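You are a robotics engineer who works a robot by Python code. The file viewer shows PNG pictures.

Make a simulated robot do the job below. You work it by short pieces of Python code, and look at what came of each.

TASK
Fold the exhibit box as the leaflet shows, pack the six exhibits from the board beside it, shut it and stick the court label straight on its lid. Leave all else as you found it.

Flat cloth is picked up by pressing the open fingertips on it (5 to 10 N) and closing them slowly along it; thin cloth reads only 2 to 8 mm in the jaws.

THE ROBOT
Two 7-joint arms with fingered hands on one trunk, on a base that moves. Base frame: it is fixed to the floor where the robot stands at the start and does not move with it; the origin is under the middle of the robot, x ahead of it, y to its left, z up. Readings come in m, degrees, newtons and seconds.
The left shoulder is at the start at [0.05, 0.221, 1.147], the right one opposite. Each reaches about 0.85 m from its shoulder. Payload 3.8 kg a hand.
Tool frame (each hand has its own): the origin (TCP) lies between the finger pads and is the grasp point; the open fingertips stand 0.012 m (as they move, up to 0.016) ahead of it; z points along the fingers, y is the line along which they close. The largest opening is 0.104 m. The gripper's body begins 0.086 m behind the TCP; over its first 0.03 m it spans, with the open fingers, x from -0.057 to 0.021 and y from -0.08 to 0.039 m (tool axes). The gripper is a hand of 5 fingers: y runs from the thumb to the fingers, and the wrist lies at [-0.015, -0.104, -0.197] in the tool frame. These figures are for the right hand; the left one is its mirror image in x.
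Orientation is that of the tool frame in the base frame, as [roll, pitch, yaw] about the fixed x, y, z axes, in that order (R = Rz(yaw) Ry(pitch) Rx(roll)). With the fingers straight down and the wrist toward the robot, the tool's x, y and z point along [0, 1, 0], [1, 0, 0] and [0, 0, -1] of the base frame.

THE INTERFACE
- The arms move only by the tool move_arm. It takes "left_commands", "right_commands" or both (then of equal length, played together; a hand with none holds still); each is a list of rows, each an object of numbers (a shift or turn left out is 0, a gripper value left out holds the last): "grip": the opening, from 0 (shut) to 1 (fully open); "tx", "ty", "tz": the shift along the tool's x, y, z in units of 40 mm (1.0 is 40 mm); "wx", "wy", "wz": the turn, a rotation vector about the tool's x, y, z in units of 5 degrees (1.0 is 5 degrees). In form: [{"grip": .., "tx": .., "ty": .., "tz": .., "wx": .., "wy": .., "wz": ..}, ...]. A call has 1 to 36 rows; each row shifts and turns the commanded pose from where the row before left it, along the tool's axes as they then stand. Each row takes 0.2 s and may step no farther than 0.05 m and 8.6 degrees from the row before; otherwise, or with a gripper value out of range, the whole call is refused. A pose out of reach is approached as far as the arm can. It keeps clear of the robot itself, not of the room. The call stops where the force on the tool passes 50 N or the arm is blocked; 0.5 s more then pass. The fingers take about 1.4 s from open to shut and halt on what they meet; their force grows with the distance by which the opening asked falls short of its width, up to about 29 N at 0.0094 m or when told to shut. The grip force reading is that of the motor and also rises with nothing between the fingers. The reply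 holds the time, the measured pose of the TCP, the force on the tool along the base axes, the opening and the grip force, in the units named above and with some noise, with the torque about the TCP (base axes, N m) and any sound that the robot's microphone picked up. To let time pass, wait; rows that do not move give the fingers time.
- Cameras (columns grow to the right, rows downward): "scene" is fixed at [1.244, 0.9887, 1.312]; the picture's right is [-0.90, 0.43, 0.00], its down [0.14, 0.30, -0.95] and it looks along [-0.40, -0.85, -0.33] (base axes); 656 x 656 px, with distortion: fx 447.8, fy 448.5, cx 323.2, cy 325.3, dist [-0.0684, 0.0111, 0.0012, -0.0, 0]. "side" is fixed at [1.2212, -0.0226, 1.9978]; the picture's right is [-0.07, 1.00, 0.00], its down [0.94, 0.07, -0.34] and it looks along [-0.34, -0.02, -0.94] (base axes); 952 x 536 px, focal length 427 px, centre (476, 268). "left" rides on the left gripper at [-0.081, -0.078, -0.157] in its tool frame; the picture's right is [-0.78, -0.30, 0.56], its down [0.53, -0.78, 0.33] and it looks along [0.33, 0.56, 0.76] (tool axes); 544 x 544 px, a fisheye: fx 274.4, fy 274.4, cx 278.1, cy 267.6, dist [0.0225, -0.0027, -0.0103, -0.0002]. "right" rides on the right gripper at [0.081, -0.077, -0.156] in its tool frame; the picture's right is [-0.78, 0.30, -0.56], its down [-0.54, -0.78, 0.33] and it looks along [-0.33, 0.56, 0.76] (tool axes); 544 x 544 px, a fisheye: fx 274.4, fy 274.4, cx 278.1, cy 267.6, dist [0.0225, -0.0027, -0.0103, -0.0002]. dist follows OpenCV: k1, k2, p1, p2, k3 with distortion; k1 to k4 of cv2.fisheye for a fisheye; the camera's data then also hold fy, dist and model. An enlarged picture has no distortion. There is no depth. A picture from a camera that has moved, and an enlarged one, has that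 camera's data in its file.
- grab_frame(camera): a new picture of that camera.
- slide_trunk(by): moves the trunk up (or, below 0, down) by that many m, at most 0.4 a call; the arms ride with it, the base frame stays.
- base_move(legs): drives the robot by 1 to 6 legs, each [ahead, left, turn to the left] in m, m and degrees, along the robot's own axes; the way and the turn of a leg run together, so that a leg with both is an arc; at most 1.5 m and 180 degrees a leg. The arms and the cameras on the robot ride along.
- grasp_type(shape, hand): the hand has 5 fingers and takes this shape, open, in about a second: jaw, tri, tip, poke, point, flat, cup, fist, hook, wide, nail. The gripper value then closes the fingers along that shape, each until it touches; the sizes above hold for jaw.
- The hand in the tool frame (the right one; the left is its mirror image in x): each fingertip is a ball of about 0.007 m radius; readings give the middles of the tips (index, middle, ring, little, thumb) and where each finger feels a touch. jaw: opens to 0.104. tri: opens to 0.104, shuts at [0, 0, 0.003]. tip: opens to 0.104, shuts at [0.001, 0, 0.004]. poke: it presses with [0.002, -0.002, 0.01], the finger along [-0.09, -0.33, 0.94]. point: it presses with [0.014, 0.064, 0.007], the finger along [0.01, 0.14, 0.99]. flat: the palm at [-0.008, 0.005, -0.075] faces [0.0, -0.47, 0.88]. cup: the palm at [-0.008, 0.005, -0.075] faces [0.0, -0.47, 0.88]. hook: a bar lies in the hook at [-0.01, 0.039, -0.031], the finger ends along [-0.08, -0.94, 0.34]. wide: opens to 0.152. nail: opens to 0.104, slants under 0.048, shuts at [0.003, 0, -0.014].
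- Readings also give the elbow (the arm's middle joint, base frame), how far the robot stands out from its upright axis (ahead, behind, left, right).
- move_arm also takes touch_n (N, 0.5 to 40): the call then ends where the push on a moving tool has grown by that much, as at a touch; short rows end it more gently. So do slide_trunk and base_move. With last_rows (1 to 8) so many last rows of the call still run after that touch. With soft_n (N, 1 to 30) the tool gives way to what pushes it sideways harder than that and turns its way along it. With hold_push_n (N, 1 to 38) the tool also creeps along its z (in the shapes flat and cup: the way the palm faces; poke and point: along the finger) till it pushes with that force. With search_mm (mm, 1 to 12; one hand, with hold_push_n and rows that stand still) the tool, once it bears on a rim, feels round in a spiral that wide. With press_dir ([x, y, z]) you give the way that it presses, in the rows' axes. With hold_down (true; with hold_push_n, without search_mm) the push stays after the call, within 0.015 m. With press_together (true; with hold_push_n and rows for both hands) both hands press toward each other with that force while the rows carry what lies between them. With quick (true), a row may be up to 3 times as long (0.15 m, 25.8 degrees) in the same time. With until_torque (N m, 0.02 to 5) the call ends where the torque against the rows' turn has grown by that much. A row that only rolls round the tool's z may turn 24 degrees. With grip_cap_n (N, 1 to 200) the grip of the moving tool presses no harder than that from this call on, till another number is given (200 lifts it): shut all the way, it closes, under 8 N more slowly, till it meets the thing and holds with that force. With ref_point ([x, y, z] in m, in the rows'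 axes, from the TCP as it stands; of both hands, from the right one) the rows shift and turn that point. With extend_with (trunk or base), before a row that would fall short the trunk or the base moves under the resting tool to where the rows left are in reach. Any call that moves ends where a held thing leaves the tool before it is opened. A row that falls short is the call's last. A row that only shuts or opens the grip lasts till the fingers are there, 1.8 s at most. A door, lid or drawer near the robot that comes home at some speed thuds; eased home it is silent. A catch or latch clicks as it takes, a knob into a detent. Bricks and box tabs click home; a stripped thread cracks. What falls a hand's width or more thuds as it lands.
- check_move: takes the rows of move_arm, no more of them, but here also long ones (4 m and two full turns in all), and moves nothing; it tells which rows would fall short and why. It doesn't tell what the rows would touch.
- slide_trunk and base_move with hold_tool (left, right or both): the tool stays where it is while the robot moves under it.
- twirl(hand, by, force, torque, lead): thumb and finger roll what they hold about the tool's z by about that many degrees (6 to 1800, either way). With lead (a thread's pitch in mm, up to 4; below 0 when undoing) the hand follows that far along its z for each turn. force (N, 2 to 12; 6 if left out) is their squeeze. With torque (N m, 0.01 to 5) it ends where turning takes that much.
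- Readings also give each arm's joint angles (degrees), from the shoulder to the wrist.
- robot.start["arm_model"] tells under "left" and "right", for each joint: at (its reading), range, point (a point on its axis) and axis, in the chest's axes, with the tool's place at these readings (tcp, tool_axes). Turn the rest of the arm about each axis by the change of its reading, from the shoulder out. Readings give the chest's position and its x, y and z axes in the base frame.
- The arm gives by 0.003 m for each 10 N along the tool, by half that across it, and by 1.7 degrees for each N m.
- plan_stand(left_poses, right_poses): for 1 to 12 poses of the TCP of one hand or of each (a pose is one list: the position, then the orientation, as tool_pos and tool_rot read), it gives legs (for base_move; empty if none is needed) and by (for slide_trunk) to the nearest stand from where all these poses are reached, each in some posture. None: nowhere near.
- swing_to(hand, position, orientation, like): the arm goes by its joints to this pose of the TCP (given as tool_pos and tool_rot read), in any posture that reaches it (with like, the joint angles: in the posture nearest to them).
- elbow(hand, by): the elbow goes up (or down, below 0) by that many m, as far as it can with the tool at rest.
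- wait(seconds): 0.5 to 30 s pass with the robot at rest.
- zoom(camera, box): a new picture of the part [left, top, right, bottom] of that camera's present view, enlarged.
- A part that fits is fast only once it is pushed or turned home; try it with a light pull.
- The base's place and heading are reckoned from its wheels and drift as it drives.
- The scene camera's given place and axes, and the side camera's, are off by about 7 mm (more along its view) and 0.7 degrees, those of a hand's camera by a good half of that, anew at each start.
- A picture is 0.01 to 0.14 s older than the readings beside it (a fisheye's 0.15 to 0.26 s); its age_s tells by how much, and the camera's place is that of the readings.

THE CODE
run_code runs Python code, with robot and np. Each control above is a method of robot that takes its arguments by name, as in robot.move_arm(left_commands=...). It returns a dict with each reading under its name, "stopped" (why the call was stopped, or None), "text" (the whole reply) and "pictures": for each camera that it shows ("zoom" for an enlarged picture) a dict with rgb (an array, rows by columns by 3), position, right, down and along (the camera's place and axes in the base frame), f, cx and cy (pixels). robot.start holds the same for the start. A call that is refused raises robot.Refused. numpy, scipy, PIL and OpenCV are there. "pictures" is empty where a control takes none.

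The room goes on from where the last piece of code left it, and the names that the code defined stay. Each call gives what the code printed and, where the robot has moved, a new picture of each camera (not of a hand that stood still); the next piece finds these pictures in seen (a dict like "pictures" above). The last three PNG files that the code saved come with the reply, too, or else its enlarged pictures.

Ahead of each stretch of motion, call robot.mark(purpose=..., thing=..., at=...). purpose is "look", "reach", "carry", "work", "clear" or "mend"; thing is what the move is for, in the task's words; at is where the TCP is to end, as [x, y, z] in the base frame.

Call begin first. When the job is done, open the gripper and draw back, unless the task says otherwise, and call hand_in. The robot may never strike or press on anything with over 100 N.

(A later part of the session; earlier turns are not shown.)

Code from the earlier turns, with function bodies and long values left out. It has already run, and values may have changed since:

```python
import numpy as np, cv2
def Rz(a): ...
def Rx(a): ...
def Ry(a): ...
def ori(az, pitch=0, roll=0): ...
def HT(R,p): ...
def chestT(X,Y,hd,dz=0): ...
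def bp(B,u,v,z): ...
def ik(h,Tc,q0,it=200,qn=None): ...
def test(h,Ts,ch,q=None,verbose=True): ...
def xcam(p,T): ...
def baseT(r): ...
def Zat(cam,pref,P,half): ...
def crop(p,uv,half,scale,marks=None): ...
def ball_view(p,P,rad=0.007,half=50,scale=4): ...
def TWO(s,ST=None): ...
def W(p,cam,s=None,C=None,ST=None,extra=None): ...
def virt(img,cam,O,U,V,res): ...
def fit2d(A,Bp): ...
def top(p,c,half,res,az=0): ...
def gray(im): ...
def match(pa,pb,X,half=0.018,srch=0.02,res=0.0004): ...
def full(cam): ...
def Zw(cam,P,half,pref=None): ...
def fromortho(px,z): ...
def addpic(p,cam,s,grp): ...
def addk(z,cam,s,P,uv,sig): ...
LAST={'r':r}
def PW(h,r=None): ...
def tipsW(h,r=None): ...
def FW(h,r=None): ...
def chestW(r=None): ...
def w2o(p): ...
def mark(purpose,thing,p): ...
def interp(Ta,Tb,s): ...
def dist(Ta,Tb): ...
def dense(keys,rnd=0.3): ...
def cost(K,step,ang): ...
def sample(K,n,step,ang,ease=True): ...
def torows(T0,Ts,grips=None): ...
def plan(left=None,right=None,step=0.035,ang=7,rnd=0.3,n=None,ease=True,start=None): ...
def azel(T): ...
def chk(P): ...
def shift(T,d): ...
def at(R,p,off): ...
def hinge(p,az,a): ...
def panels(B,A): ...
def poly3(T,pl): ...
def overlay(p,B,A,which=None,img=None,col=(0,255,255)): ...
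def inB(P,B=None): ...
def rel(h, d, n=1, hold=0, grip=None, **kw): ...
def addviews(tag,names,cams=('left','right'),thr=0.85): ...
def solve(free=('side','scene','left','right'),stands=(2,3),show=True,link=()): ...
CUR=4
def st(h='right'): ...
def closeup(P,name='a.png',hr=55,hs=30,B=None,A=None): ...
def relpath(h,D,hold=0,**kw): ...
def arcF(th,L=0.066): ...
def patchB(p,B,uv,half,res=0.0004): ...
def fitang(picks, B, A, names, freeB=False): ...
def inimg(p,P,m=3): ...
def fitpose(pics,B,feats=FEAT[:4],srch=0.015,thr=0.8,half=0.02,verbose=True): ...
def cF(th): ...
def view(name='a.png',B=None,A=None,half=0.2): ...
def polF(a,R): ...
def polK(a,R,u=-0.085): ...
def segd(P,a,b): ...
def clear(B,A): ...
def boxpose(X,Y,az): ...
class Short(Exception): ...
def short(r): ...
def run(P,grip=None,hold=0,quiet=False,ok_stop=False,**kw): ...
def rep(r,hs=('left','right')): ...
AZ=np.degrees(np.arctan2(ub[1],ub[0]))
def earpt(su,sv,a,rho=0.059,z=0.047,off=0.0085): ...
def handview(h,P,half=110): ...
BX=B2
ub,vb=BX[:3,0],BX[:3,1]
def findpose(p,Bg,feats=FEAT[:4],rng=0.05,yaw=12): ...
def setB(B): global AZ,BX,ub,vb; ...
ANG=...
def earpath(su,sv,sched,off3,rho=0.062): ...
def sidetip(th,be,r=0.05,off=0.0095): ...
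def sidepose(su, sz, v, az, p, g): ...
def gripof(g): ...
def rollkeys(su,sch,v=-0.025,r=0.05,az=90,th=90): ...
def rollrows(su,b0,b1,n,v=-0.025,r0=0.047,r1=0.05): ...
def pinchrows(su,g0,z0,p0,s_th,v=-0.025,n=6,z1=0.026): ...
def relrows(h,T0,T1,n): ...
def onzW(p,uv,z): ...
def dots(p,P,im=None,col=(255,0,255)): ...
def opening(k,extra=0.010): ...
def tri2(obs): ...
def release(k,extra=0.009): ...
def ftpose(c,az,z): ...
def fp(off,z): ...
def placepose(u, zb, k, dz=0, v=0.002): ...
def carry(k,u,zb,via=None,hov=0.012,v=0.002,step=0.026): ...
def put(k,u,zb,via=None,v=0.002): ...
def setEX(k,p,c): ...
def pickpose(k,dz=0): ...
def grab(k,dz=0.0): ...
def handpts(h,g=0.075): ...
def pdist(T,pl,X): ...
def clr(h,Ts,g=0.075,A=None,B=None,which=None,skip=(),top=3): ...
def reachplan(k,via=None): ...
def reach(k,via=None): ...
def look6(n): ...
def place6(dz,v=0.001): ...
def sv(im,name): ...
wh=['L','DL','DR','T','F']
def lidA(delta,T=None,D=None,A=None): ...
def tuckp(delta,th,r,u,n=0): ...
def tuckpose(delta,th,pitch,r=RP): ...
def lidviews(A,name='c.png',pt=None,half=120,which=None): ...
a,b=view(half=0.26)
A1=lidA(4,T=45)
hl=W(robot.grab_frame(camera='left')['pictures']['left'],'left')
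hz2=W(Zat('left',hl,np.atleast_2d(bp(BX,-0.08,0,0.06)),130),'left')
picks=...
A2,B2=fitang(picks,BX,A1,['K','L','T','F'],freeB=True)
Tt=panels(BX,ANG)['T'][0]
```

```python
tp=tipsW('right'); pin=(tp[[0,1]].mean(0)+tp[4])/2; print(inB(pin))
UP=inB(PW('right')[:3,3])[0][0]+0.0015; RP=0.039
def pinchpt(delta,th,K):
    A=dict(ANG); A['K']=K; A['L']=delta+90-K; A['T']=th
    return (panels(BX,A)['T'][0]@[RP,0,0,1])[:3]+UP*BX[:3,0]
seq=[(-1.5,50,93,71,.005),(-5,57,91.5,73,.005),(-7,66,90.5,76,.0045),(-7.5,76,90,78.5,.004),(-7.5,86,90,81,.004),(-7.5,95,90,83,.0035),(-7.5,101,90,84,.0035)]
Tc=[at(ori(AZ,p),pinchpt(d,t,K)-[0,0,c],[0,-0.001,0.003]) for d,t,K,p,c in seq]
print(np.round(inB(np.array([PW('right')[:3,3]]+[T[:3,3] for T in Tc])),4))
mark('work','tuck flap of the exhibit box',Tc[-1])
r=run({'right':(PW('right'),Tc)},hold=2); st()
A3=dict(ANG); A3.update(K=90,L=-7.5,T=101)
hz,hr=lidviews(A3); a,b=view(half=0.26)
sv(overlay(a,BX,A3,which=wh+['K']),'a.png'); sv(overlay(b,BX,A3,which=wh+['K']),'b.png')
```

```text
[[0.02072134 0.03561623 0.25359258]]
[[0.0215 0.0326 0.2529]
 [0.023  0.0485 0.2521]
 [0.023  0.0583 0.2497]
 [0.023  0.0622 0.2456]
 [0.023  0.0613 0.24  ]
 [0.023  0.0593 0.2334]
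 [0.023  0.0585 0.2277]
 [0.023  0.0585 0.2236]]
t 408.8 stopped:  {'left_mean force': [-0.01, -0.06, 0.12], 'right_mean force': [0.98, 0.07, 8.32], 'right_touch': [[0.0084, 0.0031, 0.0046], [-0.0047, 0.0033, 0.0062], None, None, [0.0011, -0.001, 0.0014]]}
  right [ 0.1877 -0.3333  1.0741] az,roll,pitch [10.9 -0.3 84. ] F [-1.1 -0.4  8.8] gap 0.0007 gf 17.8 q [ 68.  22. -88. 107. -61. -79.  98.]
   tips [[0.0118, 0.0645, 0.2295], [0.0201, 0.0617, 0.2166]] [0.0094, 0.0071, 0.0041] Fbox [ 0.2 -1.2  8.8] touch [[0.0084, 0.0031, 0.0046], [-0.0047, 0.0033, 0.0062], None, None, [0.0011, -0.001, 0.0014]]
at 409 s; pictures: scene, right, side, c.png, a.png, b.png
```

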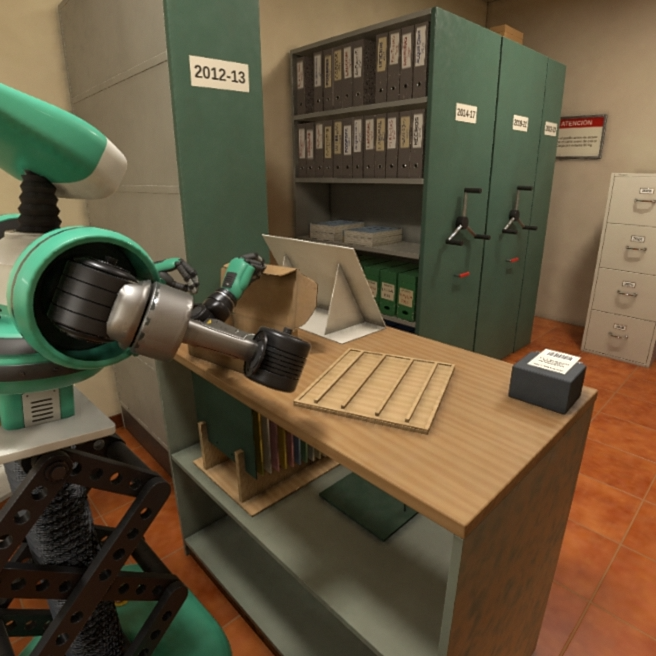

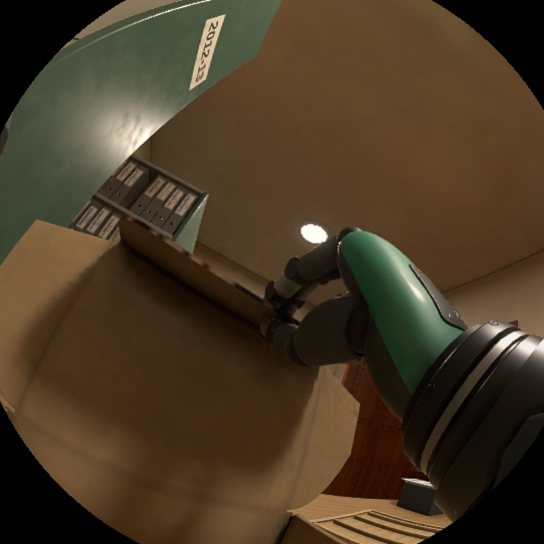

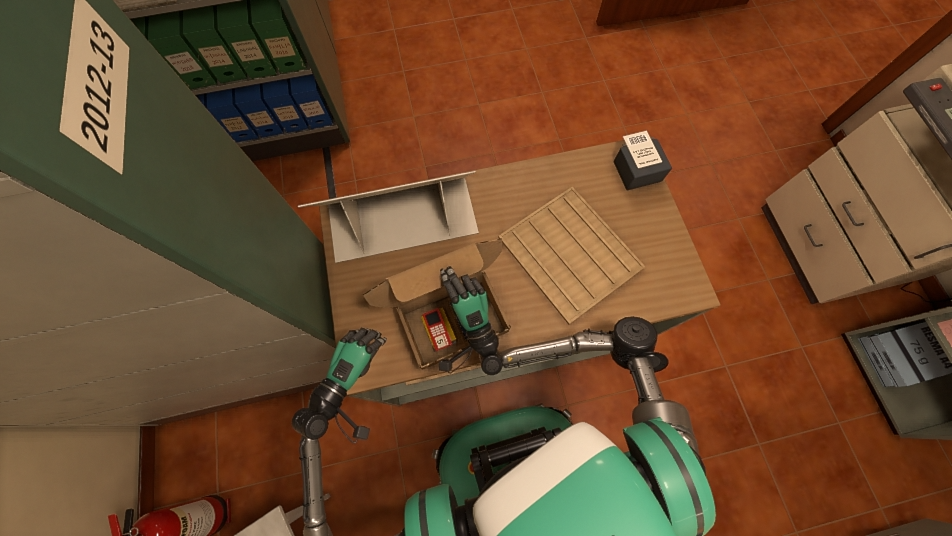

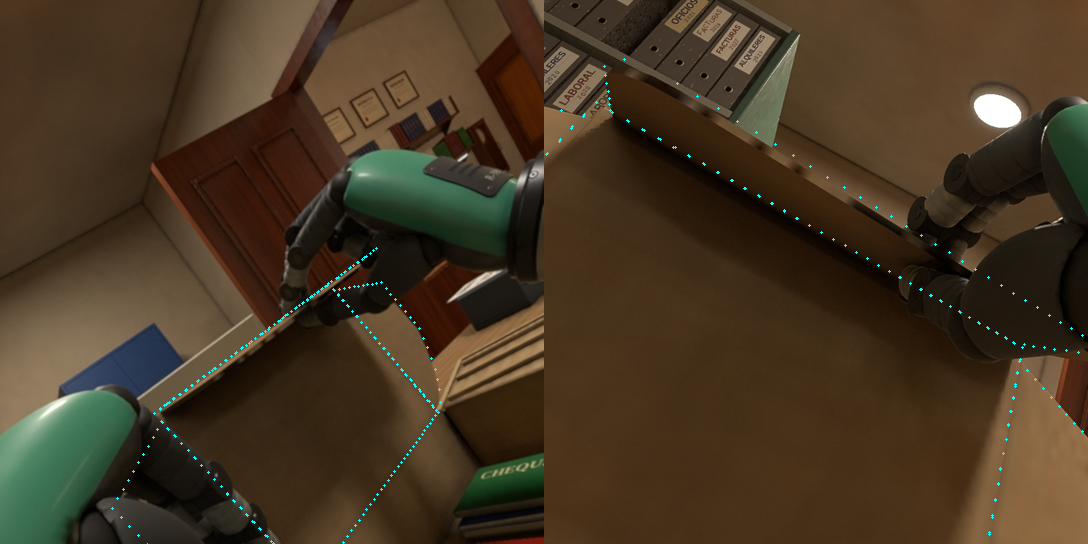

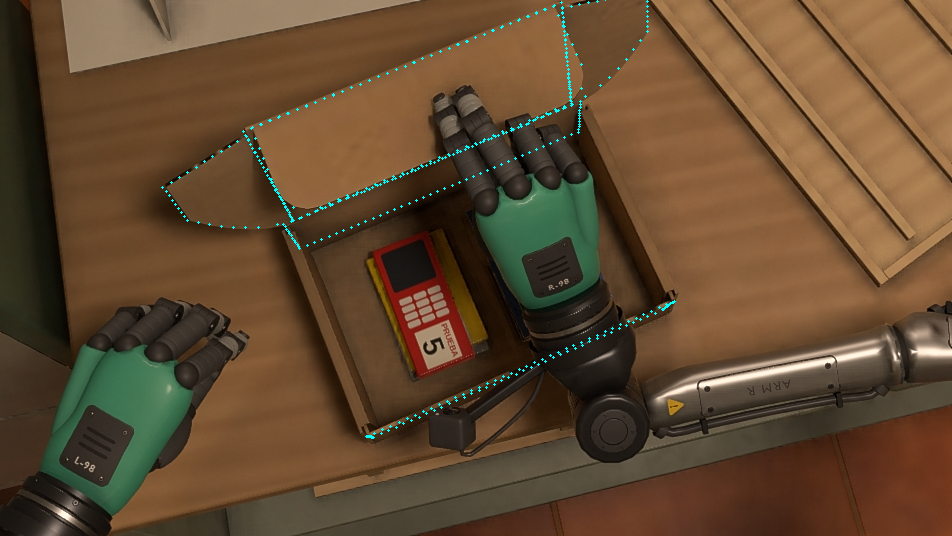

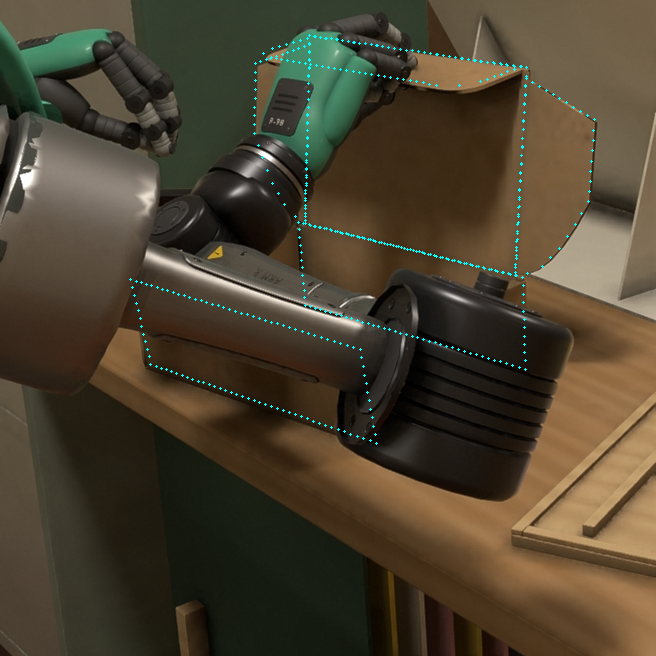

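```python
SG={'right':1,'left':-1}
TIP={'right':np.array([0.009,0.007,0.004]),'left':np.array(LAST['r']['left_fingertips'][0])}
print(TIP)
def flapR(h,hd=35,pit=70,sup=25): return ori(AZ+SG[h]*hd,pit)@Rz(SG[h]*sup)
def fdir(h,R): return BX[:3,:3].T@R@np.array([0.07*SG[h],-0.41,0.91])
for h in SG:
    d=fdir(h,flapR(h)); print(h,np.round(d,2),'heading',np.degrees(np.arctan2(-SG[h]*d[0],d[1])),'slope',np.degrees(np.arcsin(-d[2])),'normal in tool',np.round(flapR(h).T@(-SG[h]*BX[:3,0]),2))
def flaptip(h,phi,delta,R,s=0.013,y=0.106,sq=0.0,K=None):
    # centre of the index tip, for flap angle phi and lid tilt delta; sq: extra squeeze
    A=dict(ANG); 
    if K is not None: A['K']=K
    A['L']=delta+90-A['K']; L=panels(BX,A)['L'][0]; sg=SG[h]
    d=fdir(h,R); hf=np.arctan2(-sg*d[0],d[1]); f=np.radians(phi)
    # lid plane coordinates: o outward, b backward (outer normal of the lid)
    e=np.array([np.cos(f),-np.sin(f)]); n=np.array([np.sin(f),np.cos(f)])
    if f<np.pi/2-hf:
        p=0.064*e+s*np.array([-np.sin(hf),np.cos(hf)])+0.0095*np.array([np.cos(hf),np.sin(hf)])
    else:
        p=(0.064-s)*e+0.0095*n
    return (L@[y,-sg*(0.1135+p[0]-sq),-p[1],1])[:3]
def flappose(h,phi,delta,R=None,**kw):
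    R=flapR(h) if R is None else R
    return at(R,flaptip(h,phi,delta,flapR(h),**kw),TIP[h])
ANG.update(K=90,L=0,T=59)
states=[(0,0),(8,8),(25,6),(45,3),(70,2),(96,2),(96,20),(96,35),(96,50)]
for h in SG:
    Ts=[flappose(h,p,d) for p,d in states]
    print(np.round(inB(np.array([flaptip(h,p,d,flapR(h)) for p,d in states])),3))
    clr(h,Ts,g=0.015,A=[lidA(d,D=p) for p,d in states],skip=('itip',),top=6)
    nm,Ph,Rr=handpts(h,0.015)
    X=np.array([Ph@T[:3,:3].T+T[:3,3] for T in Ts]); 
    if h=='left': print('shelf clearance',np.round((np.hypot(np.maximum(0.135-X[...,0],0),np.maximum(-X[...,1],0))-Rr).min(1),3))
    test(h,[Ts[i] for i in (0,3,5,8)],chestW(),np.array(LAST['r'][h+'_joint angles']))
```

```text
{'right': array([0.009, 0.007, 0.004]), 'left': array([-0.0068,  0.0041,  0.0045])}
right [-0.62  0.47 -0.63] heading 52.780401154895756 slope 39.24338702406258 normal in tool [ 0.83 -0.17  0.54]
left [ 0.62  0.47 -0.63] heading 52.78040115489576 slope 39.24338702406257 normal in tool [-0.83 -0.17  0.54]
[[ 0.173  0.095  0.18 ]
 [ 0.172  0.072  0.18 ]
 [ 0.167  0.057  0.178]
 [ 0.156  0.045  0.178]
 [ 0.14   0.032  0.178]
 [ 0.118  0.025  0.178]
 [ 0.118 -0.005  0.156]
 [ 0.118 -0.023  0.131]
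 [ 0.118 -0.034  0.103]]
right clear: [(('ttip', 'DL'), -0.002, 2), (('ttip', 'PL'), 0.002, 8), (('ttip', 'SL'), 0.002, 8), (('ttip', 'RL'), 0.003, 8), (('tmid', 'SL'), 0.007, 8), (('tmid', 'PL'), 0.007, 8)]
r err 0.0000 [ 27.  38. -30. 109. -46.  -8. 113.] marg 35 el [-0.19 -0.81  0.94] wr [ 0.07 -0.62  1.  ]
r err 0.0000 [ 16.  37. -24. 120. -34. -10.  95.] marg 24 el [-0.23 -0.81  0.92] wr [ 0.02 -0.61  0.99]
r err 0.0000 [ 14.  33. -27. 124. -34. -15.  89.] marg 20 el [-0.24 -0.79  0.91] wr [-0.01 -0.58  0.99]
r err 0.0000 [-10.  20. -16. 125. -38.   3.  76.] marg 19 el [-0.36 -0.74  0.88] wr [-0.06 -0.59  0.92]
[[-0.173  0.095  0.18 ]
 [-0.172  0.072  0.18 ]
 [-0.167  0.057  0.178]
 [-0.156  0.045  0.178]
 [-0.14   0.032  0.178]
 [-0.118  0.025  0.178]
 [-0.118 -0.005  0.156]
 [-0.118 -0.023  0.131]
 [-0.118 -0.034  0.103]]
left clear: [(('ttip', 'DR'), -0.002, 2), (('ttip', 'PR'), 0.005, 8), (('ttip', 'SR'), 0.006, 8), (('ttip', 'RR'), 0.006, 8), (('tmid', 'SR'), 0.007, 8), (('tmid', 'PR'), 0.008, 8)]
shelf clearance [0.04  0.05  0.062 0.079 0.1   0.121 0.141 0.155 0.163]
l err 0.0000 [ -1.  29.   9. 121.  60.  -9.  -2.] marg 23 el [-0.34 -0.05  0.9 ] wr [-0.03 -0.07  1.  ]
l err 0.0000 [-11.  25.  12. 131.  50.  -9.   5.] marg 13 el [-0.39 -0.07  0.9 ] wr [-0.08 -0.09  1.  ]
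l err 0.0000 [-12.  19.   7. 135.  34. -11.  13.] marg 9 el [-0.4  -0.11  0.88] wr [-0.09 -0.13  1.  ]
l err 0.0000 [-30.  25.   3. 134.  38.  10.   7.] marg 10 el [-0.47 -0.08  0.93] wr [-0.15 -0.14  0.92]
at 409 s; pictures: none, as the robot has not moved
```

```python
def flapR(h,hd=36,pit=70,sup=12): return ori(AZ+SG[h]*hd,pit)@Rz(SG[h]*sup)
def flaptip2(h,phi,delta,**kw): return flaptip(h,phi,delta,flapR(h),y=0.108,**kw)
for h in SG:
    d=fdir(h,flapR(h)); print(h,'heading',np.degrees(np.arctan2(-SG[h]*d[0],d[1])),'slope',np.degrees(np.arcsin(-d[2])))
seq=[(-6.5,90,90,81,.002),(-4.5,75,90,75,.001),(-2,61,90,69,0.0)]
Te=[at(ori(AZ,p),pinchpt(d,t,K)-[0,0,c],[0,-0.001,0.003]) for d,t,K,p,c in seq]
PRE={h:at(flapR(h),flaptip2(h,0,0)+SG[h]*0.02*ub,TIP[h]) for h in SG}
W1=shift(Te[-1],0.052*(-0.87*vb+[0,0,0.45]))
W2=HT(interp(W1,PRE['right'],0.55)[:3,:3],bp(BX,0.15,-0.005,0.245))
W3=shift(PRE['right'],0.014*ub-0.05*vb+[0,0,0.015])
L1=shift(PRE['left'],-0.008*ub-0.05*vb+[0,0,-0.008])
Pm=plan(left=[L1,PRE['left']],right=[W1,W2,W3,PRE['right']],step=0.028,start={'right':Te[-1]})
A0=lidA(0,T=59,D=0)
clr('right',Pm['right'][1][1:],g=0.03,A=A0,top=4); clr('right',Pm['right'][1][-5:],g=0.015,A=A0,top=3); clr('left',Pm['left'][1],g=0.015,A=A0,top=3)
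nm,Ph,Rr=handpts('left',0.015); X=np.array([Ph@T[:3,:3].T+T[:3,3] for T in Pm['left'][1]])
print('shelf',np.round((np.hypot(np.maximum(0.135-X[...,0],0),np.maximum(-X[...,1],0))-Rr).min(),3), len(Pm['left'][1]))
chk({'right':(PW('right'),Te+Pm['right'][1]),'left':Pm['left']})
```

```text
right heading 48.00377237937708 slope 42.40889546986294
left heading 48.00377237937708 slope 42.40889546986294
right clear: [(('ttip', 'T'), 0.005, 0), (('mtip', 'T'), 0.005, 0), (('itip', 'T'), 0.006, 0), (('rtip', 'T'), 0.007, 0)]
right clear: [(('itip', 'DL'), 0.013, 3), (('ttip', 'DL'), 0.017, 3), (('mtip', 'DL'), 0.03, 3)]
left clear: [(('itip', 'DR'), 0.01, 10), (('ttip', 'DR'), 0.015, 11), (('mtip', 'DR'), 0.026, 10)]
shelf 0.02 13
right: every row is in reach
right fingertips at the last pose, as now bent (base frame): [[0.757, 0.029, 1.026], [0.744, 0.038, 1.024], [0.766, 0.106, 1.034], [0.759, 0.118, 1.032], [0.756, 0.037, 1.014]]
left: every row is in reach
left fingertips at the last pose, as now bent (base frame): [[0.916, -0.326, 1.033], [0.915, -0.342, 1.03], [0.915, -0.36, 1.028], [0.924, -0.378, 1.03], [0.92, -0.333, 1.031]]
at 409 s; pictures: scene, side
```

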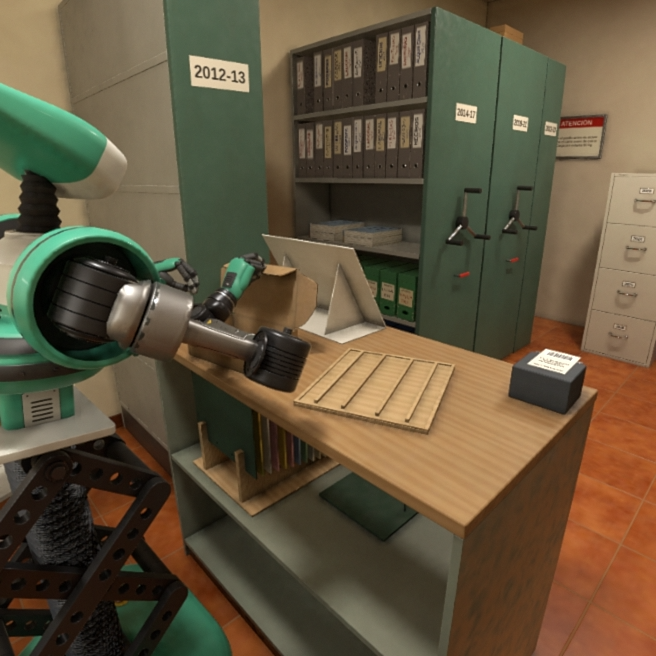

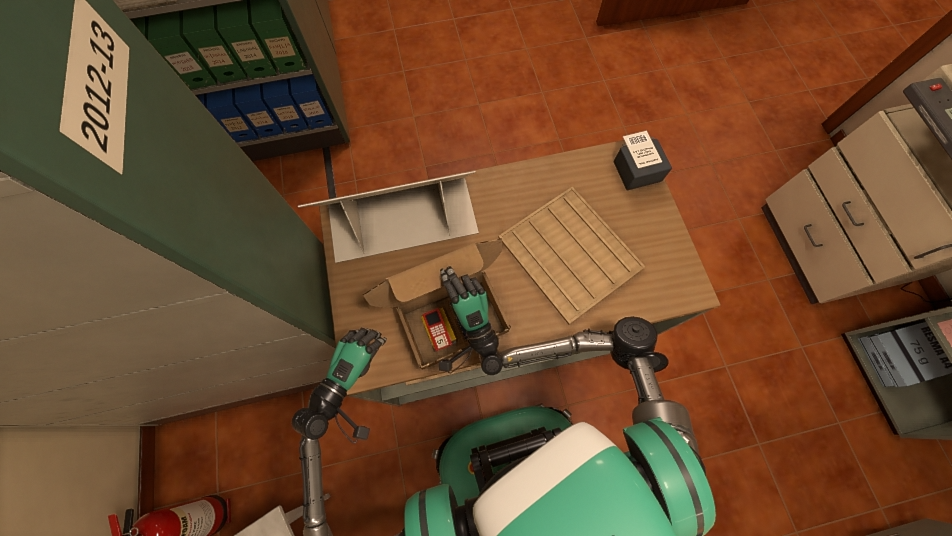

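```python
mark('clear','tuck flap of the exhibit box',Te[-1])
r=run({'right':(PW('right'),Te)}); st()
r=robot.move_arm(right_commands=[dict(grip=0.17)]); LAST['r']=r
mark('reach','dust flaps of the exhibit box',PRE['right'])
Pm=plan(left=[L1,PRE['left']],right=[W1,W2,W3,PRE['right']],step=0.028)
n=len(Pm['right'][1])
r=run(Pm,grip={'right':[None]*4+[0.0]+[None]*(n-5)}); st('right'); st('left')
A0=lidA(0,T=59,D=0)
a,b=view(half=0.26)
sv(overlay(a,BX,A0,which=wh+['K']),'a.png'); sv(overlay(b,BX,A0,which=wh+['K']),'b.png')
def flapviews(A,name='c.png',half=120,which=None):
    Pn=panels(BX,A); out=[]
    for h,n in (('left','DR'),('right','DL')):
        out.append(handview(h,(Pn[n][0]@[0.03,SG[h]*0.1,0,1])[:3],half))
    sv(np.hstack([overlay(p,BX,A,which=which or wh) for p in out]),name); return out
hz,hr=flapviews(A0)
```

```text
t 410.5 stopped:  {'right_touch': [[0.0079, 0.0012, 0.0029], [-0.0103, 0.001, 0.0032], None, None, [-0.0001, -0.0014, 0.0026]]}
  right [ 0.1798 -0.3364  1.0965] az,roll,pitch [10.1 -0.3 68.3] F [-0.5 -1.   1.9] gap 0.0008 gf 18.0 q [ 71.  23. -80. 117. -37. -81.  82.]
   tips [[0.0147, 0.0574, 0.249], [0.0231, 0.0508, 0.2377]] [0.0082, 0.0057, 0.0041] Fbox [ 0.9 -0.6  1.9] touch [[0.0079, 0.0012, 0.0029], [-0.0103, 0.001, 0.0032], None, None, [-0.0001, -0.0014, 0.0026]]
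t 416.7 stopped:  {}
  left [ 0.18   -0.1081  1.0298] az,roll,pitch [-21.1 -10.9  69.4] F [-0.3 -0.4 -0.1] gap 0.0 gf 28.5 q [  1.  27.  17. 115. 106. -23. -56.]
  right [ 0.2571 -0.5054  1.0296] az,roll,pitch [42.6 11.3 69.7] F [-0.1 -0.2 -0.9] gap 0.0 gf 18.0 q [ 28.  38. -23. 104. -36.   9.  94.]
   tips [[0.1923, 0.0943, 0.1804], [0.2032, 0.0964, 0.1774]] [0.0105, 0.0013, 0.0038] Fbox [ 0.1 -0.2 -0.9] touch None
   tips [[-0.1921, 0.0962, 0.1816], [-0.2018, 0.0937, 0.1795]] [-0.0071, 0.0042, 0.0063] Fbox [ 0.4 -0.4 -0.1] touch None
at 417 s; pictures: scene, right, left, side, a.png, b.png, c.png
```

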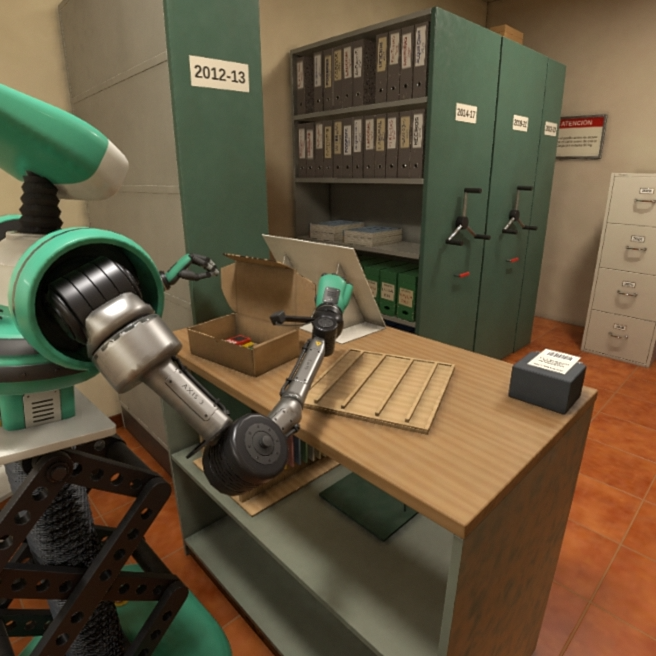

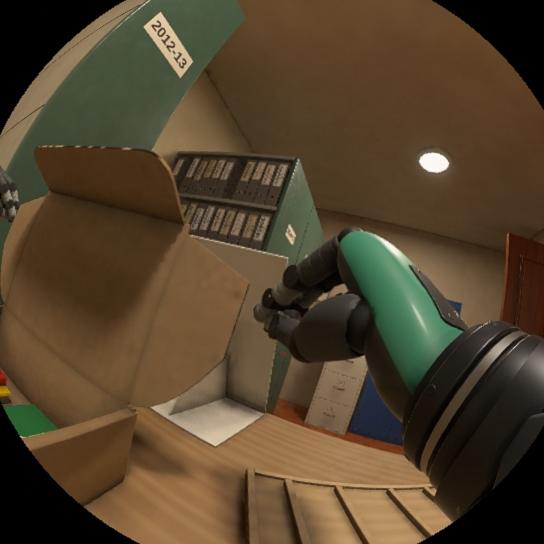

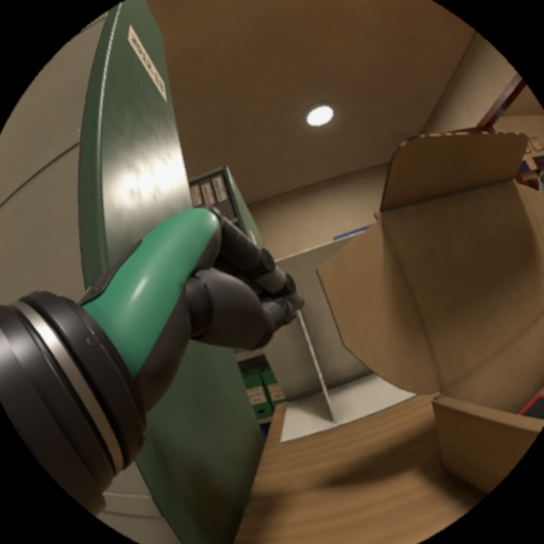

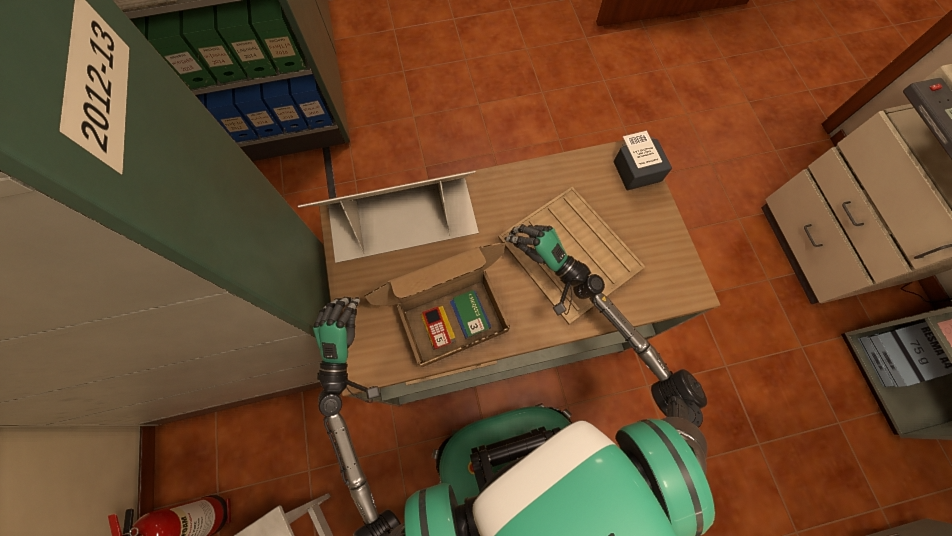

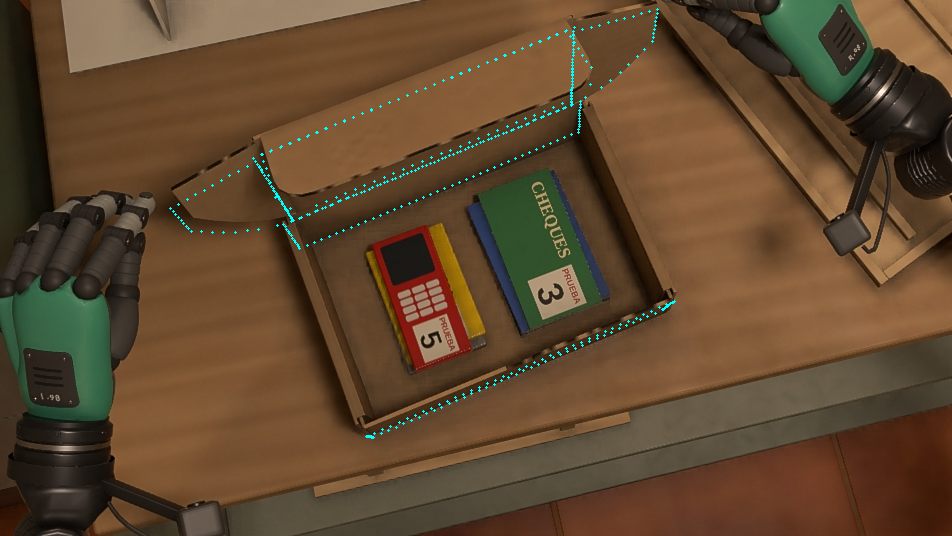

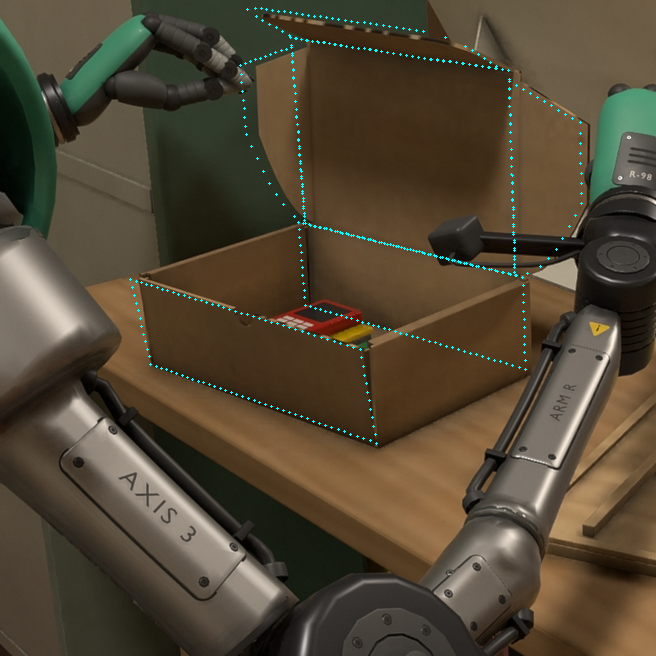

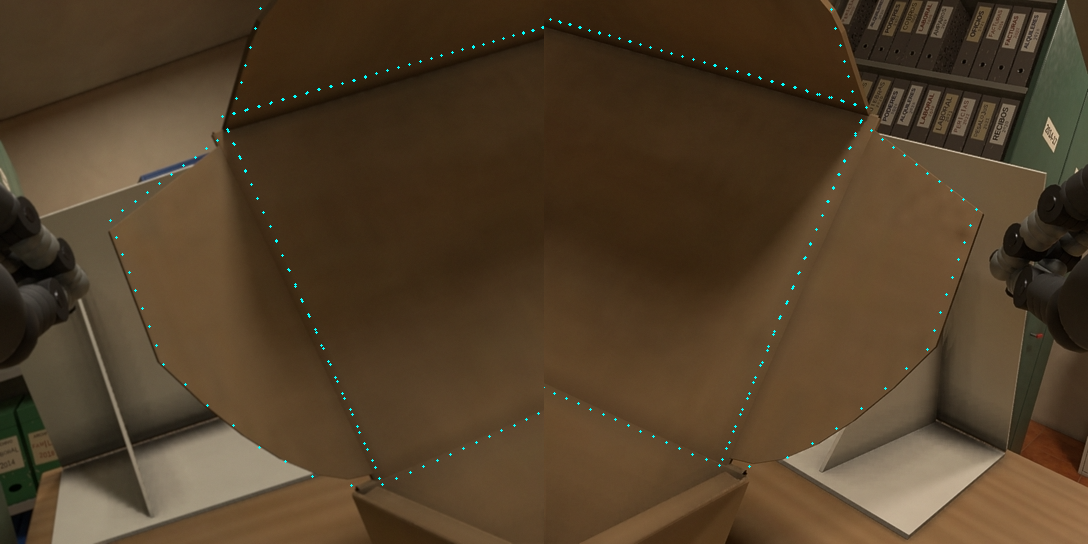

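```python
picks=[(hz,'DR',(0.064,-0.126),(109,233)),(hz,'DR',(0.064,-0.067),(158,361)),(hz,'L',(0.1555,0.1135),(213,134)),
(hr,'DL',(0.064,0.126),(983-544,213)),(hr,'DL',(0.064,0.067),(937-544,347)),(hr,'L',(0.1555,-0.1135),(878-544,117)),
(a,'DR',(0.064,-0.126),(171,187)),(a,'DL',(0.064,0.126),(660,3)),(a,'L',(0.1555,0.1135),(253,137)),(a,'L',(0.1555,-0.1135),(572,16)),(a,'F',(0.0728,-0.121),(365,429)),(a,'F',(0.0728,0.121),(674,297)),(a,'T',(0.067,0.086),(300,194)),
(b,'B',(0.124,-0.082,-0.002),(381,445)),(b,'B',(-0.124,-0.082,-0.002),(153,366)),(b,'DR',(0.064,-0.126),(256,66)),(b,'DL',(0.064,0.126),(589,122)),(b,'L',(0.1555,-0.1135),(521,72))]
A2,B2=fitang(picks,BX,A0,['K','L','T','F'],freeB=True)
print('delta',A2['K']+A2['L']-90)
setB(B2); ANG.update(A2); print(BX[:3,3],AZ)
for nm_,obs in (('DR top',[(hz,(109,233)),(a,(171,187)),(b,(256,66))]),('DL top',[(hr,(983-544,213)),(a,(660,3)),(b,(589,122))])):
    X,res=tri2(obs); print(nm_,np.round(inB(X),4),res)
Pn=panels(BX,ANG); print(np.round(inB(np.array([(Pn['DR'][0]@[.064,-.126,0,1])[:3],(Pn['DL'][0]@[.064,.126,0,1])[:3]])),4))
st('left'); st('right')
def fullviews(A,name='c.png',half=150,which=None,pts=None):
    out=[handview(h,tipsW(h)[0]-SG[h]*0.02*ub,half) for h in ('left','right')]
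    sv(np.hstack([dots(p,tipsW(h)[[0,1,4]],overlay(p,BX,A,which=which or wh)) for p,h in zip(out,('left','right'))]),name); return out
hz,hr=fullviews(ANG,half=80)
```

```text
{'K': 95.1, 'L': -10.0, 'T': 66.4, 'F': 81.6} res mm [2.7 1.7 1.6 0.7 2.3 1.  2.5 2.2 1.8 1.3 2.2 2.3 8.5 1.1 2.3 2.4 0.9 1.8] [ 1.07  5.31 -1.17]
delta -4.851851688536726
[ 0.13053195 -0.32344818  0.85120831] 9.37854222985961
DR top [[-0.177   0.0859  0.197 ]] [1.1, 1.4, 0.6]
DL top [[0.1784 0.0825 0.1997]] [1.0, 0.6, 1.2]
[[-0.1775  0.084   0.1993]
 [ 0.1775  0.084   0.1993]]
   tips [[-0.1949, 0.0869, 0.1816], [-0.2047, 0.0843, 0.1795]] [-0.0071, 0.0042, 0.0063] Fbox [ 0.4 -0.4 -0.1] touch None
   tips [[0.1893, 0.0929, 0.1804], [0.2002, 0.0952, 0.1774]] [0.0105, 0.0013, 0.0038] Fbox [ 0.1 -0.2 -0.9] touch None
at 417 s; pictures: c.png
```

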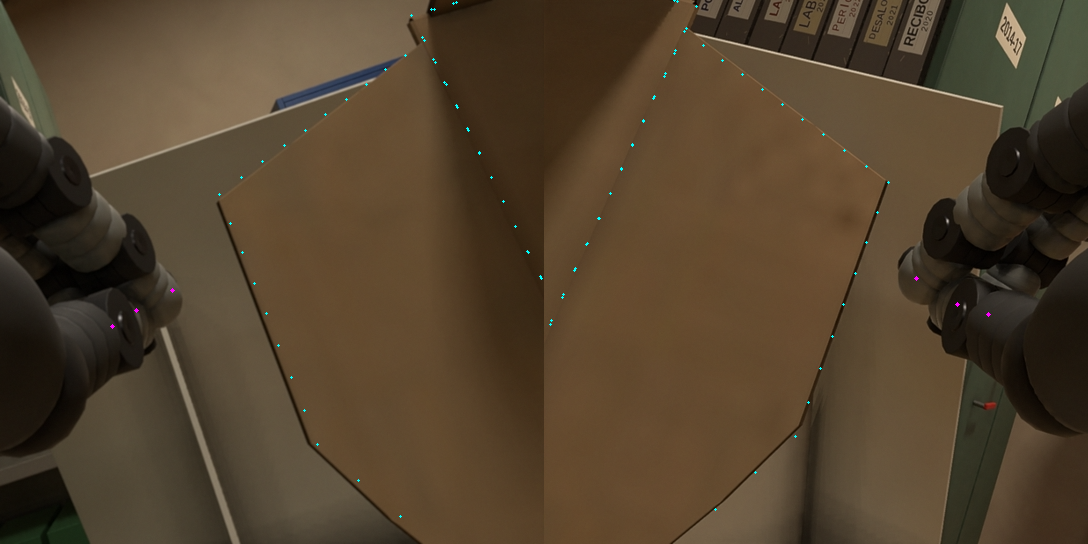

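```python
for h in SG: TIP[h]=np.array(LAST['r'][h+'_fingertips'][0])
def fpose(h,phi,delta,sq=0.0,R=None,dz=0.0,du=0.0):
    R=flapR(h) if R is None else R
    return at(R,flaptip(h,phi,delta,flapR(h),y=0.108,s=0.014,sq=sq)+[0,0,dz]+du*ub,TIP[h])
S=[(0,-5.5,-0.008),(0,-5,0.0),(2,1,0.0),(6,7,0.0005),(14,8,0.002),(24,7,0.003),(34,6,0.0035)]
Pq={h:(PW(h),[fpose(h,p,d,s) for p,d,s in S]) for h in SG}
print(np.round(inB(np.array([flaptip('right',p,d,flapR('right'),y=0.108,s=0.014,sq=s) for p,d,s in S])),4))
mark('work','dust flaps of the exhibit box',Pq['right'][1][-1])
r=run(Pq,hold=2); st('right'); st('left')
A1=lidA(6,D=34)
a,b=view(half=0.26)
sv(overlay(a,BX,A1,which=wh+['K']),'a.png'); sv(overlay(b,BX,A1,which=wh+['K']),'b.png')
hz,hr=fullviews(A1,half=110)
```

```text
[[0.1815 0.1001 0.1796]
 [0.1735 0.0992 0.1799]
 [0.1734 0.0857 0.1819]
 [0.1726 0.0699 0.1821]
 [0.1696 0.0593 0.1808]
 [0.1649 0.0507 0.1797]
 [0.159  0.0428 0.1791]]
t 418.8 stopped:  {'left_mean force': [1.37, -5.11, 1.11], 'left_touch': [[-0.0131, 0.0115, -0.007], None, None, None, None], 'right_mean force': [-1.29, 4.34, -0.29], 'right_touch': [None, None, None, None, [0.0081, -0.0206, -0.0355]]}
  right [ 0.2021 -0.4839  1.0283] az,roll,pitch [41.7 11.2 69.5] F [ 1.1 -4.7 -0.3] gap 0.0 gf 17.7 q [ 18.  40. -22. 117. -36.   1.  91.]
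  left [ 0.1427 -0.1469  1.0279] az,roll,pitch [-22.4 -11.6  69.9] F [-0.9  5.1  2.1] gap 0.0 gf 28.7 q [ -7.  25.  16. 125. 105. -19. -56.]
   tips [[0.1613, 0.0428, 0.1789], [0.1701, 0.0456, 0.1761]] [0.0084, 0.0013, 0.0029] Fbox [ 4.8  0.3 -0.3] touch [None, None, None, None, [0.0081, -0.0206, -0.0355]]
   tips [[-0.1627, 0.0435, 0.1799], [-0.1725, 0.0411, 0.1776]] [-0.0071, 0.0042, 0.0063] Fbox [-5.1 -0.1  2.1] touch [[-0.0131, 0.0115, -0.007], None, None, None, None]
at 419 s; pictures: scene, right, left, side, a.png, b.png, c.png
```

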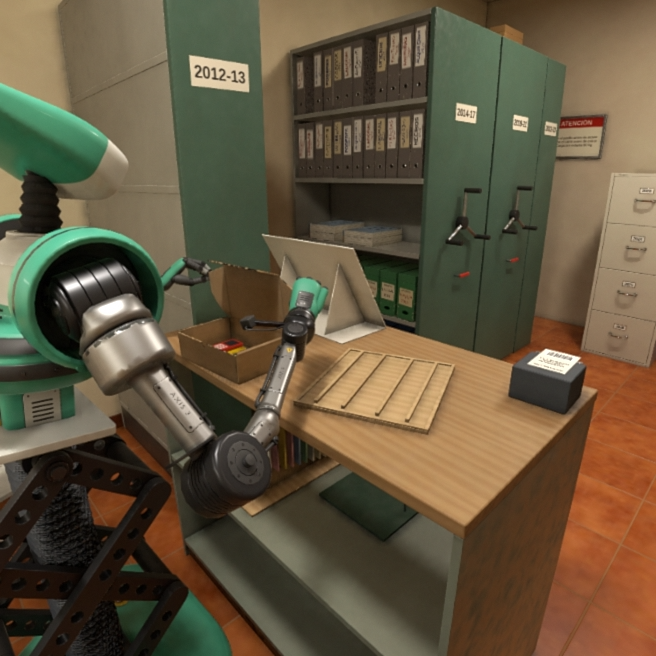

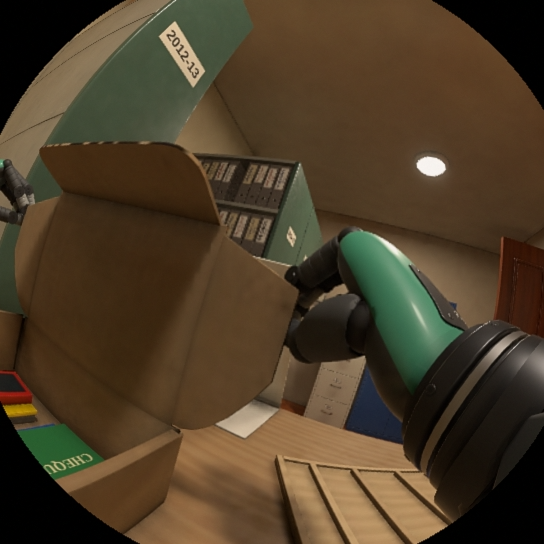

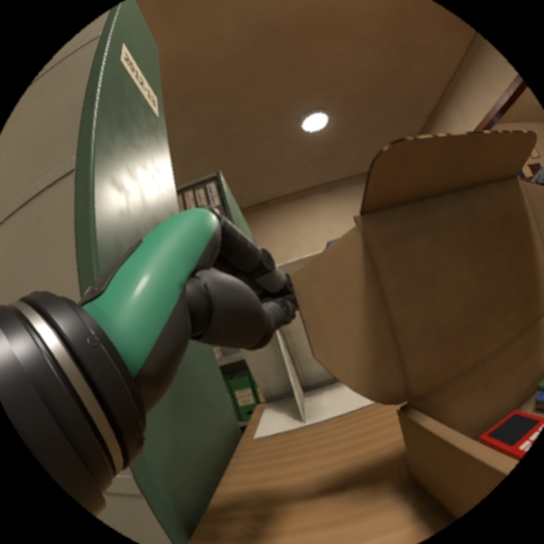

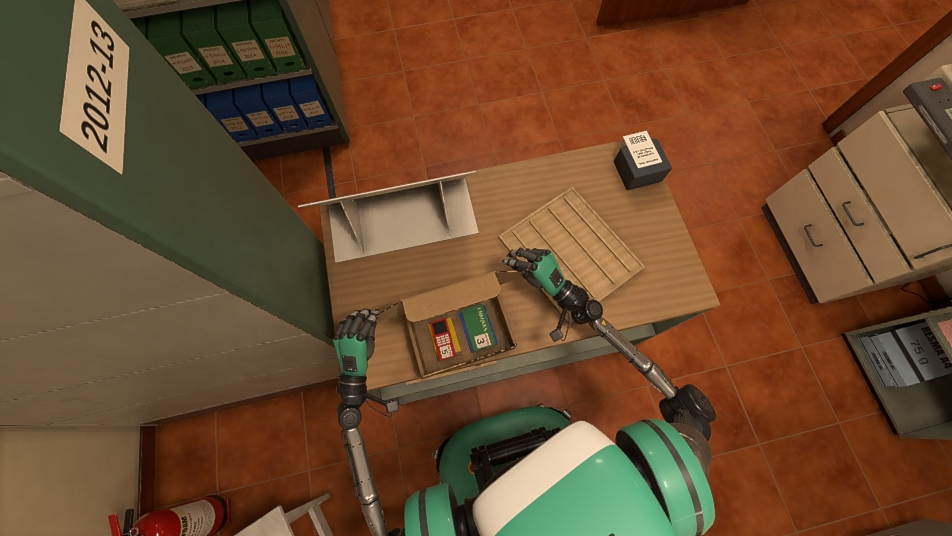

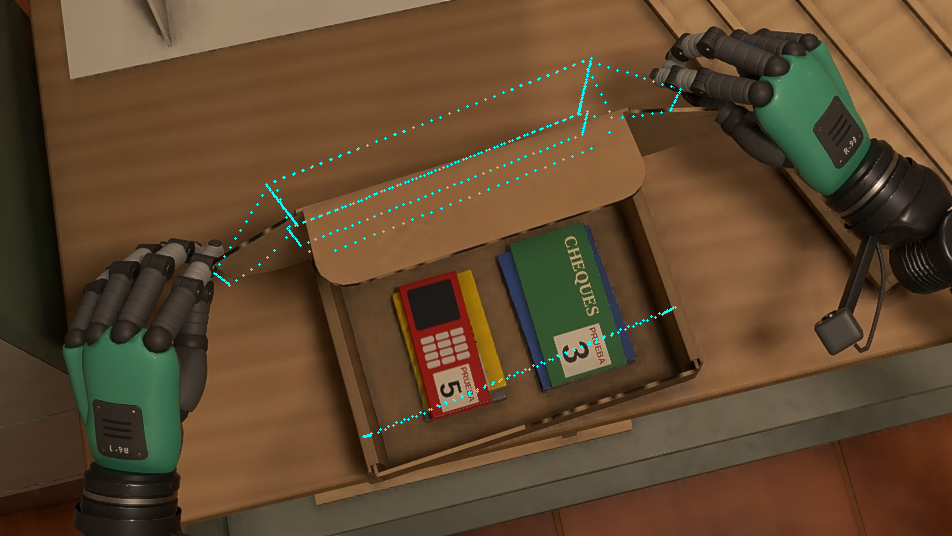

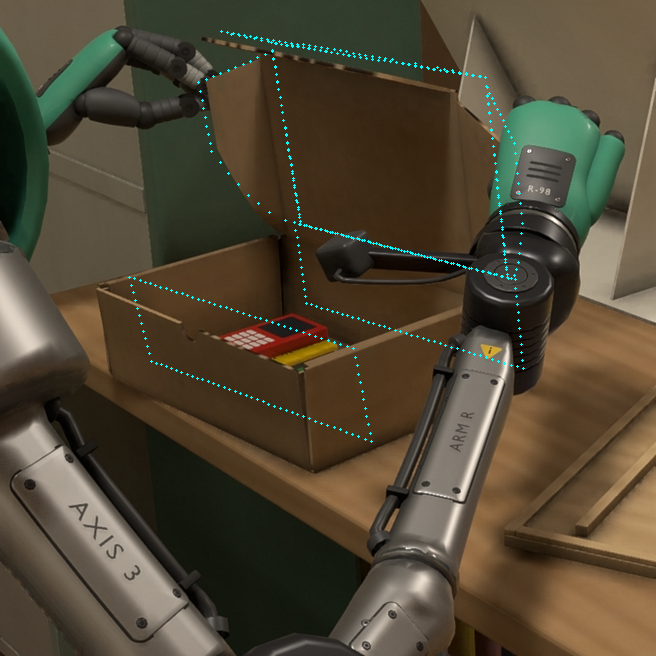

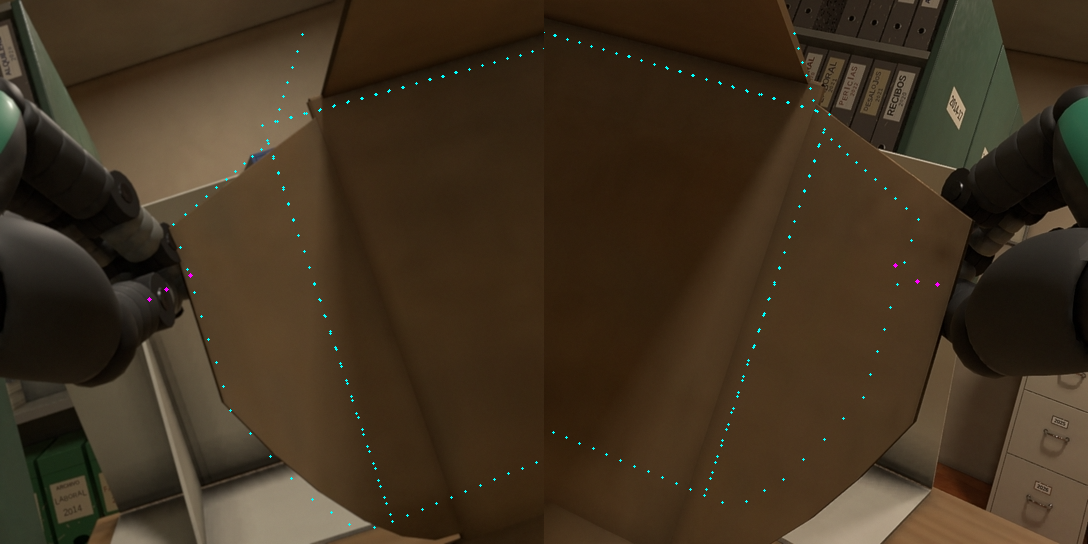

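```python
picks=[(hz,'DR',(0.064,-0.126),(172,228)),(hz,'DR',(0.064,-0.067),(222,401)),(hz,'L',(0.1555,0.1135),(308,100)),
(hr,'DL',(0.064,0.126),(973-544,220)),(hr,'DL',(0.064,0.067),(917-544,420)),
(a,'DL',(0.064,0.126),(722,108)),(a,'L',(0.1555,0.1135),(298,210)),(a,'L',(0.1555,-0.1135),(629,108)),(a,'F',(0.0728,-0.121),(373,476)),(a,'F',(0.0728,0.121),(699,372)),(a,'T',(0.067,0.086),(343,284)),
(b,'B',(0.124,-0.082,-0.002),(311,472)),(b,'B',(-0.124,-0.082,-0.002),(110,381)),(b,'F',(0.0728,-0.121),(98,289)),(b,'F',(0.0728,0.121),(298,372)),(b,'L',(0.1555,-0.1135),(458,88))]
A2,B2=fitang(picks,BX,dict(A1,DL=15,DR=15),['K','L','T','F','DL','DR'],freeB=True)
print('delta',A2['K']+A2['L']-90)
BOLD=BX.copy(); AZOLD=AZ
setB(B2); ANG.update(A2); print(BX[:3,3],AZ)
print('corners',np.round([bp(BX,u,v,0)[:2] for u,v in((-.124,-.08),(.124,-.08),(.124,.08),(-.124,.08))],3))
st('left'); st('right')
Pn=panels(BX,ANG); print(np.round(inB(np.array([(Pn['DR'][0]@[.064,-.11,0,1])[:3],(Pn['DL'][0]@[.064,.11,0,1])[:3]])),4))
for h in SG:
    T=PW(h); print(h,[np.round(inB((T@np.r_[t,1])[:3]),4) for t in LAST['r'][h+'_touch'] if t])
a2=W(Zw('side',tipsW('right')[0]-0.01*vb,32),'side'); a3=W(Zw('side',tipsW('left')[0]-0.01*vb,32),'side')
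sv(overlay(a2,BX,ANG,which=wh),'a.png'); sv(overlay(a3,BX,ANG,which=wh),'b.png')
hz,hr=fullviews(ANG,half=110)
```

```text
{'K': 83.3, 'L': 14.1, 'T': 60.5, 'F': 85.1, 'DL': 11.0, 'DR': 9.9} res mm [1.8 0.7 1.7 0.5 2.1 2.1 3.  0.4 0.9 1.7 8.  0.6 3.9 3.  2.8 2.3] [  4.53 -43.37  -4.74]
delta 7.427600227399964
[ 0.08848385 -0.33498853  0.85120831] 4.634137180700819
corners [[-0.001 -0.218]
 [ 0.019 -0.465]
 [ 0.178 -0.452]
 [ 0.158 -0.205]]
   tips [[-0.1739, 0.0728, 0.1799], [-0.1834, 0.0695, 0.1776]] [-0.0071, 0.0042, 0.0063] Fbox [-5.1 -0.5  2.1] touch [[-0.0131, 0.0115, -0.007], None, None, None, None]
   tips [[0.1492, 0.0988, 0.1789], [0.1577, 0.1023, 0.1761]] [0.0084, 0.0013, 0.0029] Fbox [ 4.8  0.7 -0.3] touch [None, None, None, None, [0.0081, -0.0206, -0.0355]]
[[-0.1766  0.0635  0.1812]
 [ 0.1763  0.0623  0.181 ]]
right [array([[0.1746, 0.0633, 0.1719]])]
left [array([[-0.1752,  0.0622,  0.1923]])]
at 419 s; pictures: a.png, b.png, c.png
```

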